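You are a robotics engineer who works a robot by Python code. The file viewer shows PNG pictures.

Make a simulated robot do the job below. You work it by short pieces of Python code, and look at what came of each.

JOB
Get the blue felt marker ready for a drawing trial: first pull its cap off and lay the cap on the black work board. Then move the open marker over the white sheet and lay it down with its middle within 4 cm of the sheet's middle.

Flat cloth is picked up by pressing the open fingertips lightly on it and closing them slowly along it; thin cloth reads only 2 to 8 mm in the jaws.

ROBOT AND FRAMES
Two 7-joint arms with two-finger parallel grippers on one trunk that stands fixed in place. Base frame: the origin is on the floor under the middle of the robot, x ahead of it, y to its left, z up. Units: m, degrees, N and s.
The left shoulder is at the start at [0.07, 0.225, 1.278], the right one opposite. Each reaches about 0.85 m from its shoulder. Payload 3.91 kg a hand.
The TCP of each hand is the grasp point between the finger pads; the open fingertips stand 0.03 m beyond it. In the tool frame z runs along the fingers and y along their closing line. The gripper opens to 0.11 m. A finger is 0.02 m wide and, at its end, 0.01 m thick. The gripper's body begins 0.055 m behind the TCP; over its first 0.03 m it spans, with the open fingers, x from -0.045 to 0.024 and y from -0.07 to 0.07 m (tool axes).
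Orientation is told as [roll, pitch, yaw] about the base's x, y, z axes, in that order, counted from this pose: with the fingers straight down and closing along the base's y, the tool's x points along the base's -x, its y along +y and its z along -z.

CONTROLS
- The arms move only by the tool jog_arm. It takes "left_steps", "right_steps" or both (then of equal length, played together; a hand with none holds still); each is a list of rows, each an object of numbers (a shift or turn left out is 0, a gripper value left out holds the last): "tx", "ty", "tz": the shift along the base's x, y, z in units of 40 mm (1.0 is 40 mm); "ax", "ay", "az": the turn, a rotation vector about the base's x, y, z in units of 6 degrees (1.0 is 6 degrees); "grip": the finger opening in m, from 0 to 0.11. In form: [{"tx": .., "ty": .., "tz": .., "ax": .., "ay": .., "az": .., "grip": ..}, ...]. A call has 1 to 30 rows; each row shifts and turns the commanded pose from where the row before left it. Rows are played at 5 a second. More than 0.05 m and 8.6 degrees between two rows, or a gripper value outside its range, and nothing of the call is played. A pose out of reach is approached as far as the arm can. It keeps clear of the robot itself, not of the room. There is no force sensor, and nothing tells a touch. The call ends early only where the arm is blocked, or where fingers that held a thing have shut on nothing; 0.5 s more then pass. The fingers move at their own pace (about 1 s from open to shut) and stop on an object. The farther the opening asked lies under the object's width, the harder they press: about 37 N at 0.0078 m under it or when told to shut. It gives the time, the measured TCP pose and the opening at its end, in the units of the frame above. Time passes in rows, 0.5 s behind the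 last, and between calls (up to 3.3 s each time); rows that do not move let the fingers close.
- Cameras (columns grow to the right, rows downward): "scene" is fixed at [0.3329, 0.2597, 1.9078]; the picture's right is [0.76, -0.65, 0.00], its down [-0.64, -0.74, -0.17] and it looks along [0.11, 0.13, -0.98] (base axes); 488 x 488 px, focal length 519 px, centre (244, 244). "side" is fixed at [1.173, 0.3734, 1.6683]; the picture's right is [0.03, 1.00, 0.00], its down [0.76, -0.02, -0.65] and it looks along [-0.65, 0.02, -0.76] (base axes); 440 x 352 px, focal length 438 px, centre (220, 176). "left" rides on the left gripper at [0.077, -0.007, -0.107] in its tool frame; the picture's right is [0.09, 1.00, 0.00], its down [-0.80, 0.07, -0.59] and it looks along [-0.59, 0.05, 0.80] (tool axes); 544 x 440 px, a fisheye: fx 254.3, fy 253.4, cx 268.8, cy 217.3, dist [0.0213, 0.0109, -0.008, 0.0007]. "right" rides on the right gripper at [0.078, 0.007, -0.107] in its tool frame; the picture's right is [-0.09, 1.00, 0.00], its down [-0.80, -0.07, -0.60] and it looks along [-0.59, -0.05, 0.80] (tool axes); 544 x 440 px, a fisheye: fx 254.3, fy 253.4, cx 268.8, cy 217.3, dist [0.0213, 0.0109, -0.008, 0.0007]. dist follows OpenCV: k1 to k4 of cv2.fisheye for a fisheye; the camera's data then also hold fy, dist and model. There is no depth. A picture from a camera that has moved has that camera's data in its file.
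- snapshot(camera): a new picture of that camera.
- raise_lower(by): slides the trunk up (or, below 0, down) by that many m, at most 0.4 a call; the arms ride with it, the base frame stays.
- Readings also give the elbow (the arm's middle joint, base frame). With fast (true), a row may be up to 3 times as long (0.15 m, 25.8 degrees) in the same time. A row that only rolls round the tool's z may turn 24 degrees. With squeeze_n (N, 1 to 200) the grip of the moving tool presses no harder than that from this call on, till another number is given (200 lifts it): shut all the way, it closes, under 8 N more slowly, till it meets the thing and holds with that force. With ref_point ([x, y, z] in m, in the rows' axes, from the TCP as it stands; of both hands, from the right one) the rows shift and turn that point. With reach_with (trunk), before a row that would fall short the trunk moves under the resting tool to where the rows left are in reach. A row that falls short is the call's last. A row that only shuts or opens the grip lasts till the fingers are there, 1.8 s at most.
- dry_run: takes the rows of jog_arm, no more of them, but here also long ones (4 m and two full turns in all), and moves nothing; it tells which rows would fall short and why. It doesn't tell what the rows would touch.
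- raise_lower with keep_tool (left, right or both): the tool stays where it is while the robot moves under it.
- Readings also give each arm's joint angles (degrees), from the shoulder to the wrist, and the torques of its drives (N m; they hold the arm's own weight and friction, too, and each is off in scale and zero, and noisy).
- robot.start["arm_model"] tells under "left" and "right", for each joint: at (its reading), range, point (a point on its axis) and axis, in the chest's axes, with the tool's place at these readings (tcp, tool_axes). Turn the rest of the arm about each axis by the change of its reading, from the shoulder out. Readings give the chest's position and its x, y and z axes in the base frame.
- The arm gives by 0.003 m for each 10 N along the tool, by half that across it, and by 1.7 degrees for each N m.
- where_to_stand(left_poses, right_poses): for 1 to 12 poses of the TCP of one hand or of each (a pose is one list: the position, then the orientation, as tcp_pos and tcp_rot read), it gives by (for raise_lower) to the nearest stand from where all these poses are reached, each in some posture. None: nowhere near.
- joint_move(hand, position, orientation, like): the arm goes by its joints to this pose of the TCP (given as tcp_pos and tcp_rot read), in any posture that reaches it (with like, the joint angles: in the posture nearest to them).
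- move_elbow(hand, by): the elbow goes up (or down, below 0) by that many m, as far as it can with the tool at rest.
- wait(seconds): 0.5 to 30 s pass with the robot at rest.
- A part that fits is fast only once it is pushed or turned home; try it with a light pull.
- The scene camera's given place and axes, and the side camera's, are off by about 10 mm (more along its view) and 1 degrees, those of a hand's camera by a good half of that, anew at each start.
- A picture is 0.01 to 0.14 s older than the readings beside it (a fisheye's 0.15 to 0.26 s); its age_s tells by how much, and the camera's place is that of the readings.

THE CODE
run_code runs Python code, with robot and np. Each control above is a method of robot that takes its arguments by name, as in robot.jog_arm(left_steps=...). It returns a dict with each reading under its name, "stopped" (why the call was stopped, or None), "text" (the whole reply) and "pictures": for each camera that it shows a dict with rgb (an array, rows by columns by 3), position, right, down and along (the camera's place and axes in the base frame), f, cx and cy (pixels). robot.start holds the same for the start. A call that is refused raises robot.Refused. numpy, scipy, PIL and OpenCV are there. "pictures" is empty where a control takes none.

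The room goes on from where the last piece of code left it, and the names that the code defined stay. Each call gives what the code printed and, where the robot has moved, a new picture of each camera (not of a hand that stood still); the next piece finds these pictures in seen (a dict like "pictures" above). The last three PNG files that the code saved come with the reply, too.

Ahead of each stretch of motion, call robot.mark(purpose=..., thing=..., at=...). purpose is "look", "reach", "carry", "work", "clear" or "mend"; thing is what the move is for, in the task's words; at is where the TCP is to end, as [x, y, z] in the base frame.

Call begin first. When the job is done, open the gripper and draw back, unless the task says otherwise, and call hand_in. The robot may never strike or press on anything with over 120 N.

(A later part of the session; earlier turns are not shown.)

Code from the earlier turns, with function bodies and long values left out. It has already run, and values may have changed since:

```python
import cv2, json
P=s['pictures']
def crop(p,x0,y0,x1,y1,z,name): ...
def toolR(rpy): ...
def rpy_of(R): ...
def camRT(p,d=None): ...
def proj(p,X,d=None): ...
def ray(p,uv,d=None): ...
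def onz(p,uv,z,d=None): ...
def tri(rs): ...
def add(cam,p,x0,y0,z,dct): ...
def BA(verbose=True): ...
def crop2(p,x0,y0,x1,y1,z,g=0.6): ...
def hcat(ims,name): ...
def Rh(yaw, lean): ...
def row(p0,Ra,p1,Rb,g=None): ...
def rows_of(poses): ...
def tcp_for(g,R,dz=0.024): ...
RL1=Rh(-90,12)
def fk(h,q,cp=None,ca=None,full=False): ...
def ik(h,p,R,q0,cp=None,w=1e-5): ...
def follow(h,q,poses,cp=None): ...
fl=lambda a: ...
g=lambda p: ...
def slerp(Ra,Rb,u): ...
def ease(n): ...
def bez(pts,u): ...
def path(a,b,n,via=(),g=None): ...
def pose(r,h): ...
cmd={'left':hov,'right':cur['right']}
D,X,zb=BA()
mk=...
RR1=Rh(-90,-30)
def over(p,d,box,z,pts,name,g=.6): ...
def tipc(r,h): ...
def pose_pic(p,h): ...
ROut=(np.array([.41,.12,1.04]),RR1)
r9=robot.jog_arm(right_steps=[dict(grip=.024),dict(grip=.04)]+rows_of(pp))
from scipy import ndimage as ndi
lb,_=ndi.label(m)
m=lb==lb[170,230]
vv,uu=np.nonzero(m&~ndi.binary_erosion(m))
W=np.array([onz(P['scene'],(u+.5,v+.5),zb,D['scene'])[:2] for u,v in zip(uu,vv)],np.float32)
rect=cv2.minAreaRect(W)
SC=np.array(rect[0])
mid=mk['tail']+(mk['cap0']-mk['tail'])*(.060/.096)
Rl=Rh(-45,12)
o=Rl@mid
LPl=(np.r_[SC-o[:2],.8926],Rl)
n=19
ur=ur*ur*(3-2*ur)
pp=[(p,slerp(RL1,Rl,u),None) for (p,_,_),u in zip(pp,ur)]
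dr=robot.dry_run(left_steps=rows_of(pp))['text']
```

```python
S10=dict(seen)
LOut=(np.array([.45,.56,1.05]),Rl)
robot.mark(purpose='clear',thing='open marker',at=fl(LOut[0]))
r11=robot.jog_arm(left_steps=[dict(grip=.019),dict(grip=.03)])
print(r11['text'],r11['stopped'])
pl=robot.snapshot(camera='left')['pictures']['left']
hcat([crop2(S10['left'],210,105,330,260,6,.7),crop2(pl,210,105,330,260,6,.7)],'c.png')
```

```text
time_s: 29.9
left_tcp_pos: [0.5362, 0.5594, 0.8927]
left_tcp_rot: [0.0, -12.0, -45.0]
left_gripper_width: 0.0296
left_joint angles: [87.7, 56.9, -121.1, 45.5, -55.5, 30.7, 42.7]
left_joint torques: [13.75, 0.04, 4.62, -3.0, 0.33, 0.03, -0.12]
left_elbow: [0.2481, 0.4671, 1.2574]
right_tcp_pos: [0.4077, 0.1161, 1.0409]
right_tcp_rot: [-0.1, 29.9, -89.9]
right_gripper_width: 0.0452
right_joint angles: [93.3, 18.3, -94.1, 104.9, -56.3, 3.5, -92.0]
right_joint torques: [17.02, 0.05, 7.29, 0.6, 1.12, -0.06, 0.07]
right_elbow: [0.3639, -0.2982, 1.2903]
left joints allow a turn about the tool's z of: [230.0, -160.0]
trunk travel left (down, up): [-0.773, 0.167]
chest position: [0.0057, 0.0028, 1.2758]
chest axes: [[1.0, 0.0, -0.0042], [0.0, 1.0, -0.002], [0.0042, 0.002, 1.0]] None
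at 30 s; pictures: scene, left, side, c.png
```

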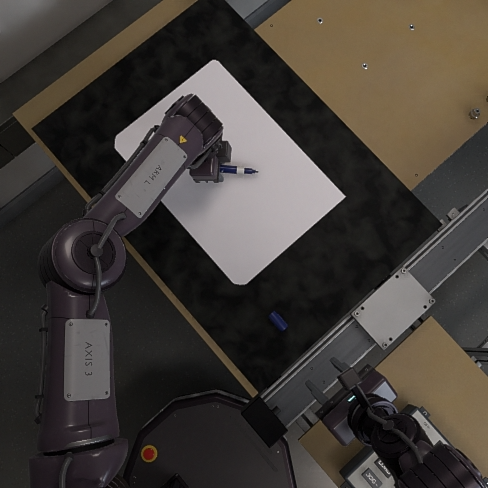

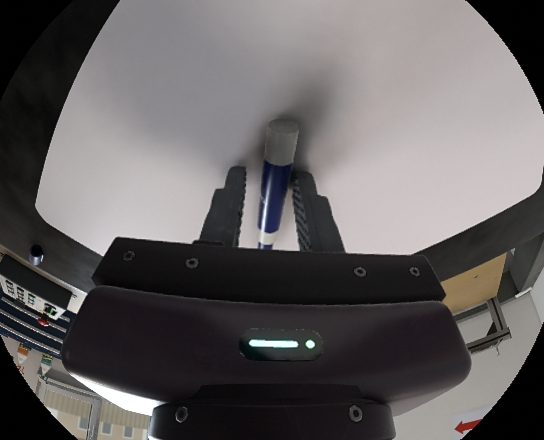

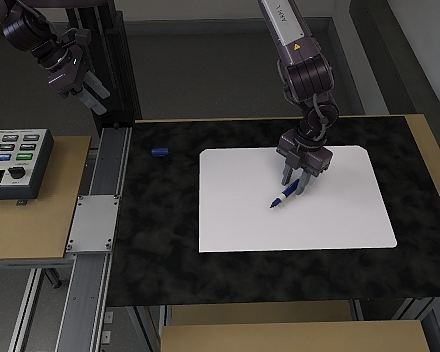

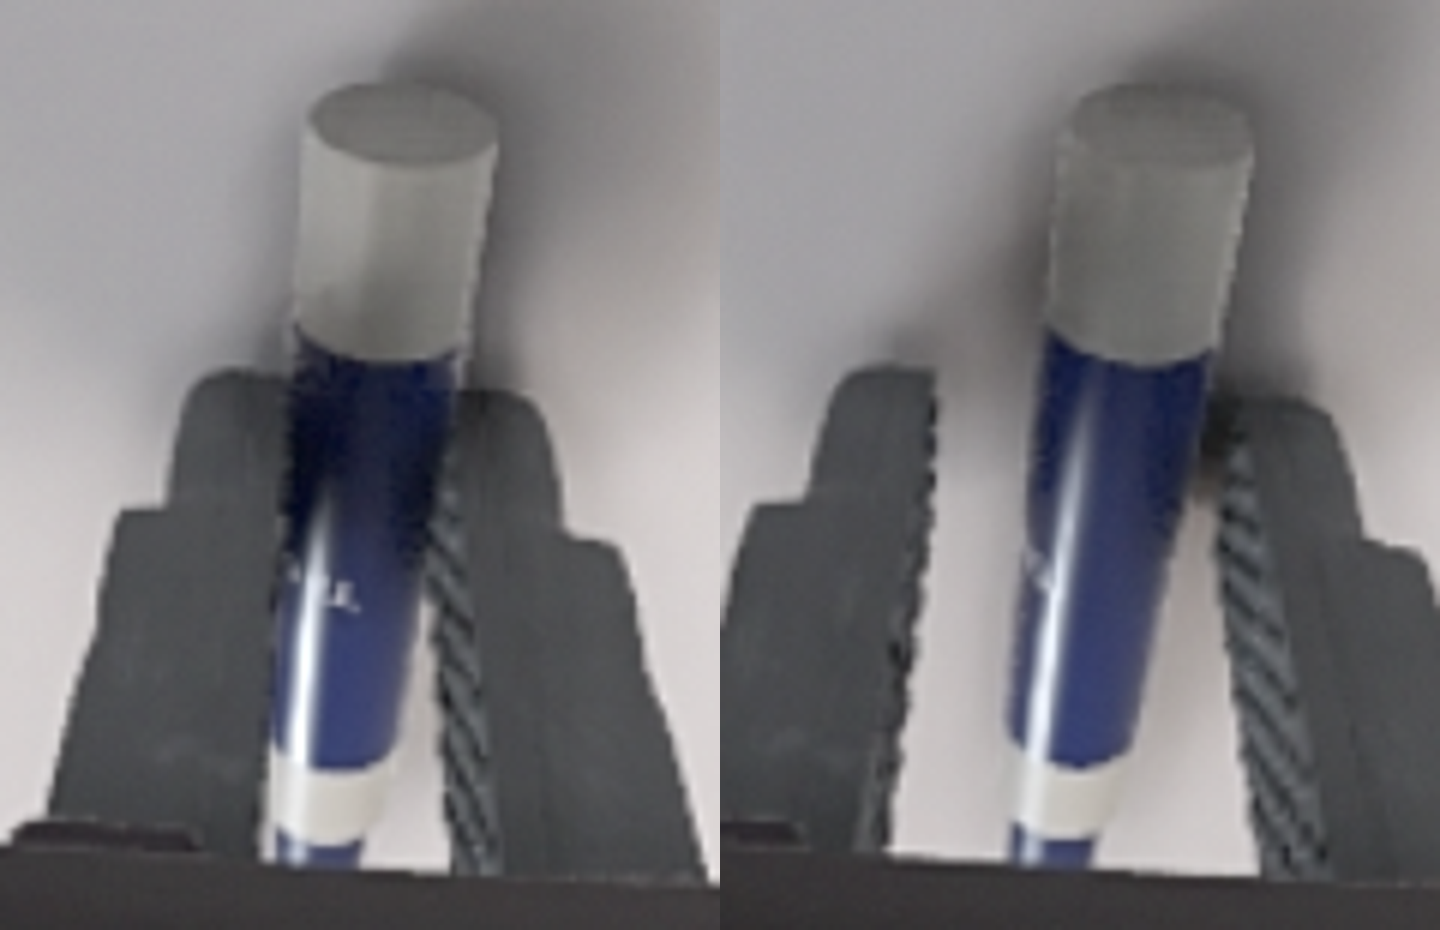

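```python
LOut=(np.array([.44,.54,1.05]),Rl)
robot.mark(purpose='clear',thing='open marker',at=fl(LOut[0]))
pp=path(cmd['left'],LOut,12,via=[cmd['left'][0]+[0,0,.05],cmd['left'][0]+[0,0,.11]])
pp=[(p,R,(.06 if p[2]>.925 else None)) for p,R,_ in pp]
r12=robot.jog_arm(left_steps=rows_of(pp));cmd['left']=LOut
print(r12['text'],r12['stopped'])
```

```text
time_s: 32.8
left_tcp_pos: [0.4401, 0.5406, 1.0512]
left_tcp_rot: [0.2, -11.9, -45.2]
left_gripper_width: 0.0598
left_joint angles: [130.2, 84.1, -128.0, 81.6, -84.2, 12.2, 42.2]
left_joint torques: [9.09, -9.75, 8.44, -0.48, 0.35, 0.0, -0.13]
left_elbow: [0.1169, 0.5197, 1.3007]
right_tcp_pos: [0.4081, 0.1161, 1.0406]
right_tcp_rot: [-0.1, 29.8, -90.0]
right_gripper_width: 0.0452
right_joint angles: [93.0, 18.3, -94.4, 104.6, -56.0, 3.3, -92.3]
right_joint torques: [16.87, -0.96, 7.29, 1.24, 1.08, -0.08, 0.12]
right_elbow: [0.3593, -0.3013, 1.2935]
left joints allow a turn about the tool's z of: [210.0, -130.0]
trunk travel left (down, up): [-0.773, 0.167]
chest position: [0.0054, 0.003, 1.2787]
chest axes: [[1.0, 0.0, -0.0038], [0.0, 1.0, -0.0024], [0.0038, 0.0024, 1.0]] None
at 33 s; pictures: scene, left, side
```

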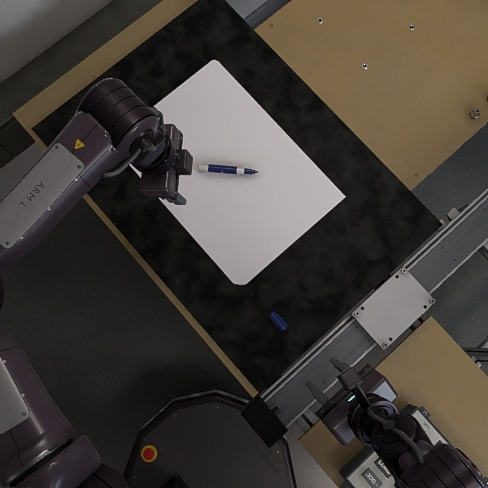

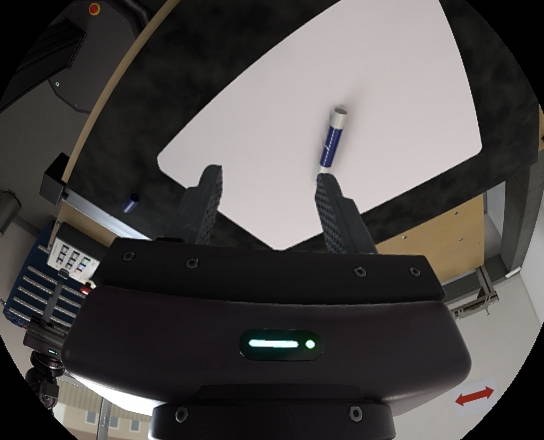

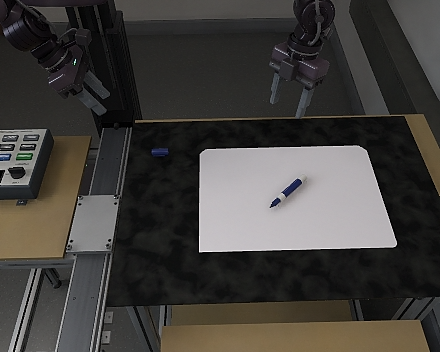

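```python
S12=dict(seen)
N={c:robot.snapshot(camera=c)['pictures'][c] for c in('scene','side','left')}
def sheet(p):
    m=p['rgb'].min(2)>120;lb,_=ndi.label(m);m=ndi.binary_fill_holes(lb==lb[220,240])
    vv,uu=np.nonzero(m&~ndi.binary_erosion(m))
    return cv2.minAreaRect(np.array([onz(p,(u+.5,v+.5),zb,D['side'])[:2] for u,v in zip(uu,vv)],np.float32))
print(sheet(P['side']),sheet(N['side']))
a=onz(N['scene'],(198.5,168),zb+.009,D['scene']);b=onz(N['scene'],(258.5,172),zb+.009,D['scene'])
print(a,b,(a+b)/2,np.linalg.norm((a+b)[:2]/2-sheet(N['side'])[0]))
print('cap',onz(N['scene'],(279,321.5),zb+.009,D['scene']))
hcat([crop2(S12['left'],295,90,375,190,8,.8),crop2(N['left'],295,90,375,190,8,.8)],'a.png')
crop2(N['scene'],170,140,330,350,5,.7).save('b.png')
```

```text
((0.5513741970062256, 0.5436035394668579), (0.29662251472473145, 0.42005133628845215), 0.7158415913581848) ((0.5557541251182556, 0.5484822988510132), (0.29688969254493713, 0.42086875438690186), 0.11231783777475357)
[0.51186026 0.58581431 0.86914077] [0.60087215 0.49659184 0.86914077] [0.5563662  0.54120307 0.86914077] 0.0073049125480123
cap [0.4253474  0.23791848 0.86914077]
at 33 s; pictures: a.png, b.png
```

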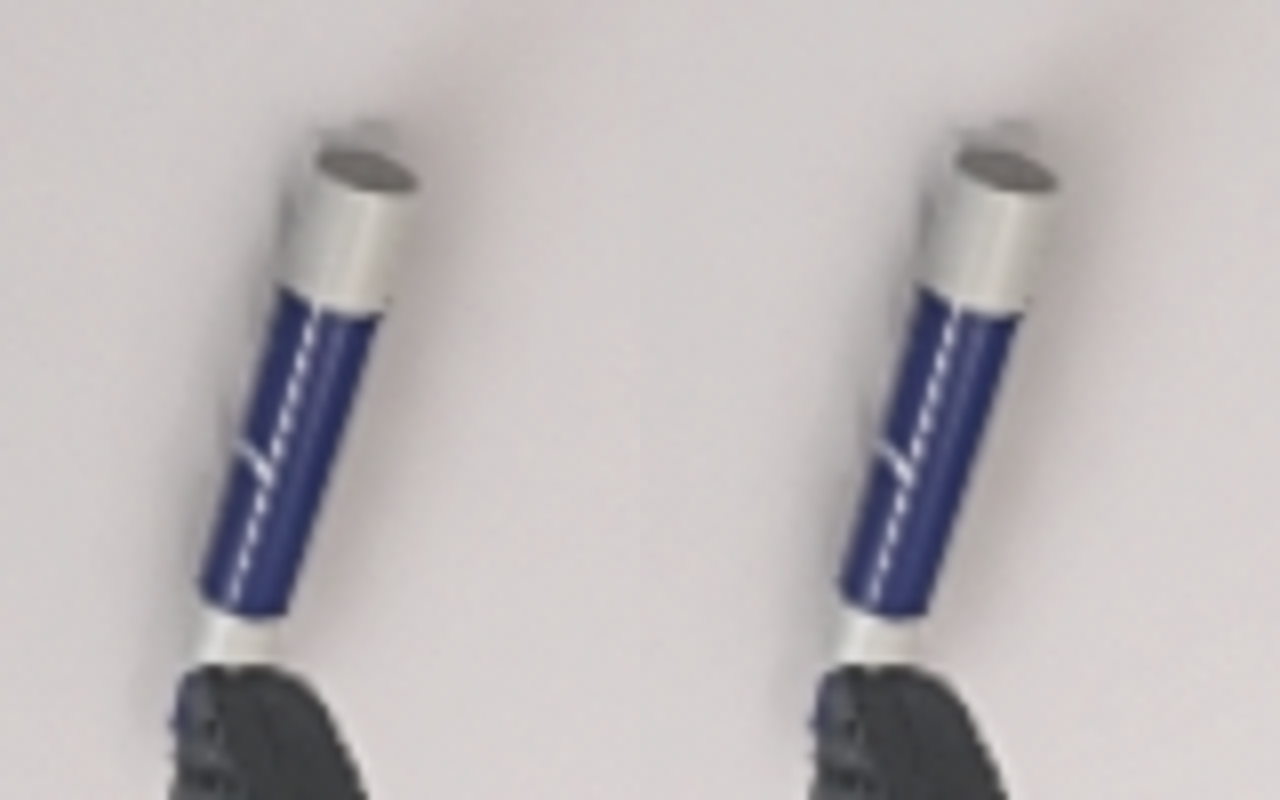

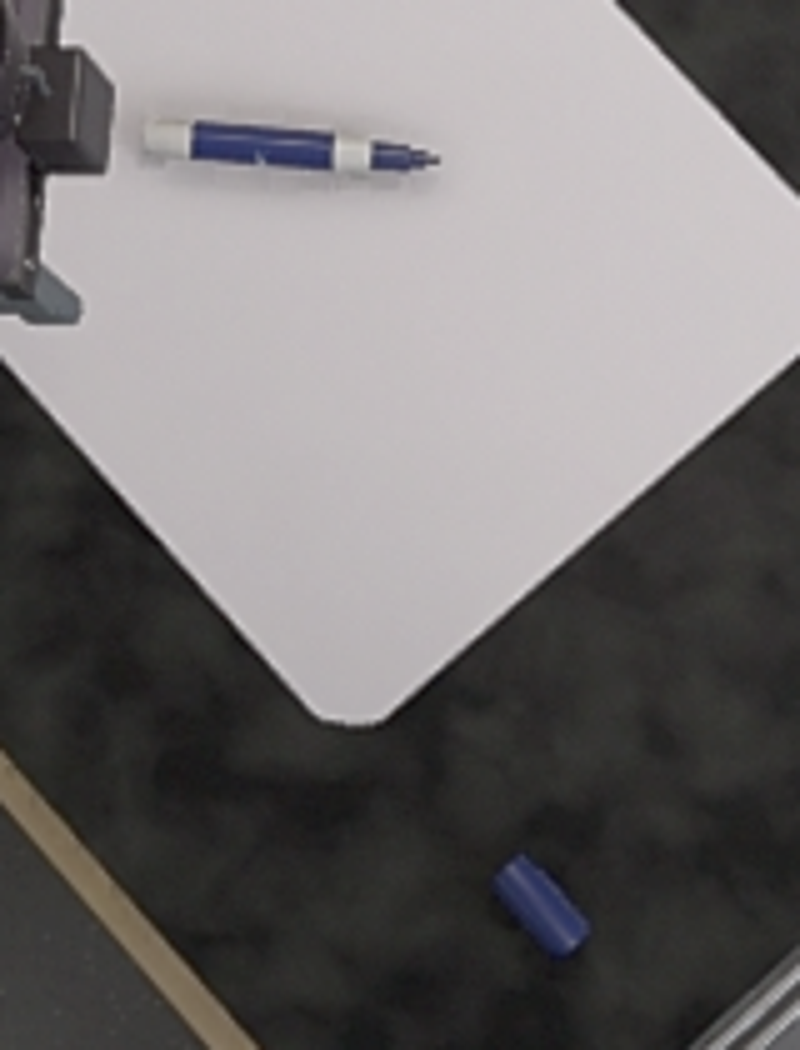

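Request:
hand_in()

```text
Handed in.
```

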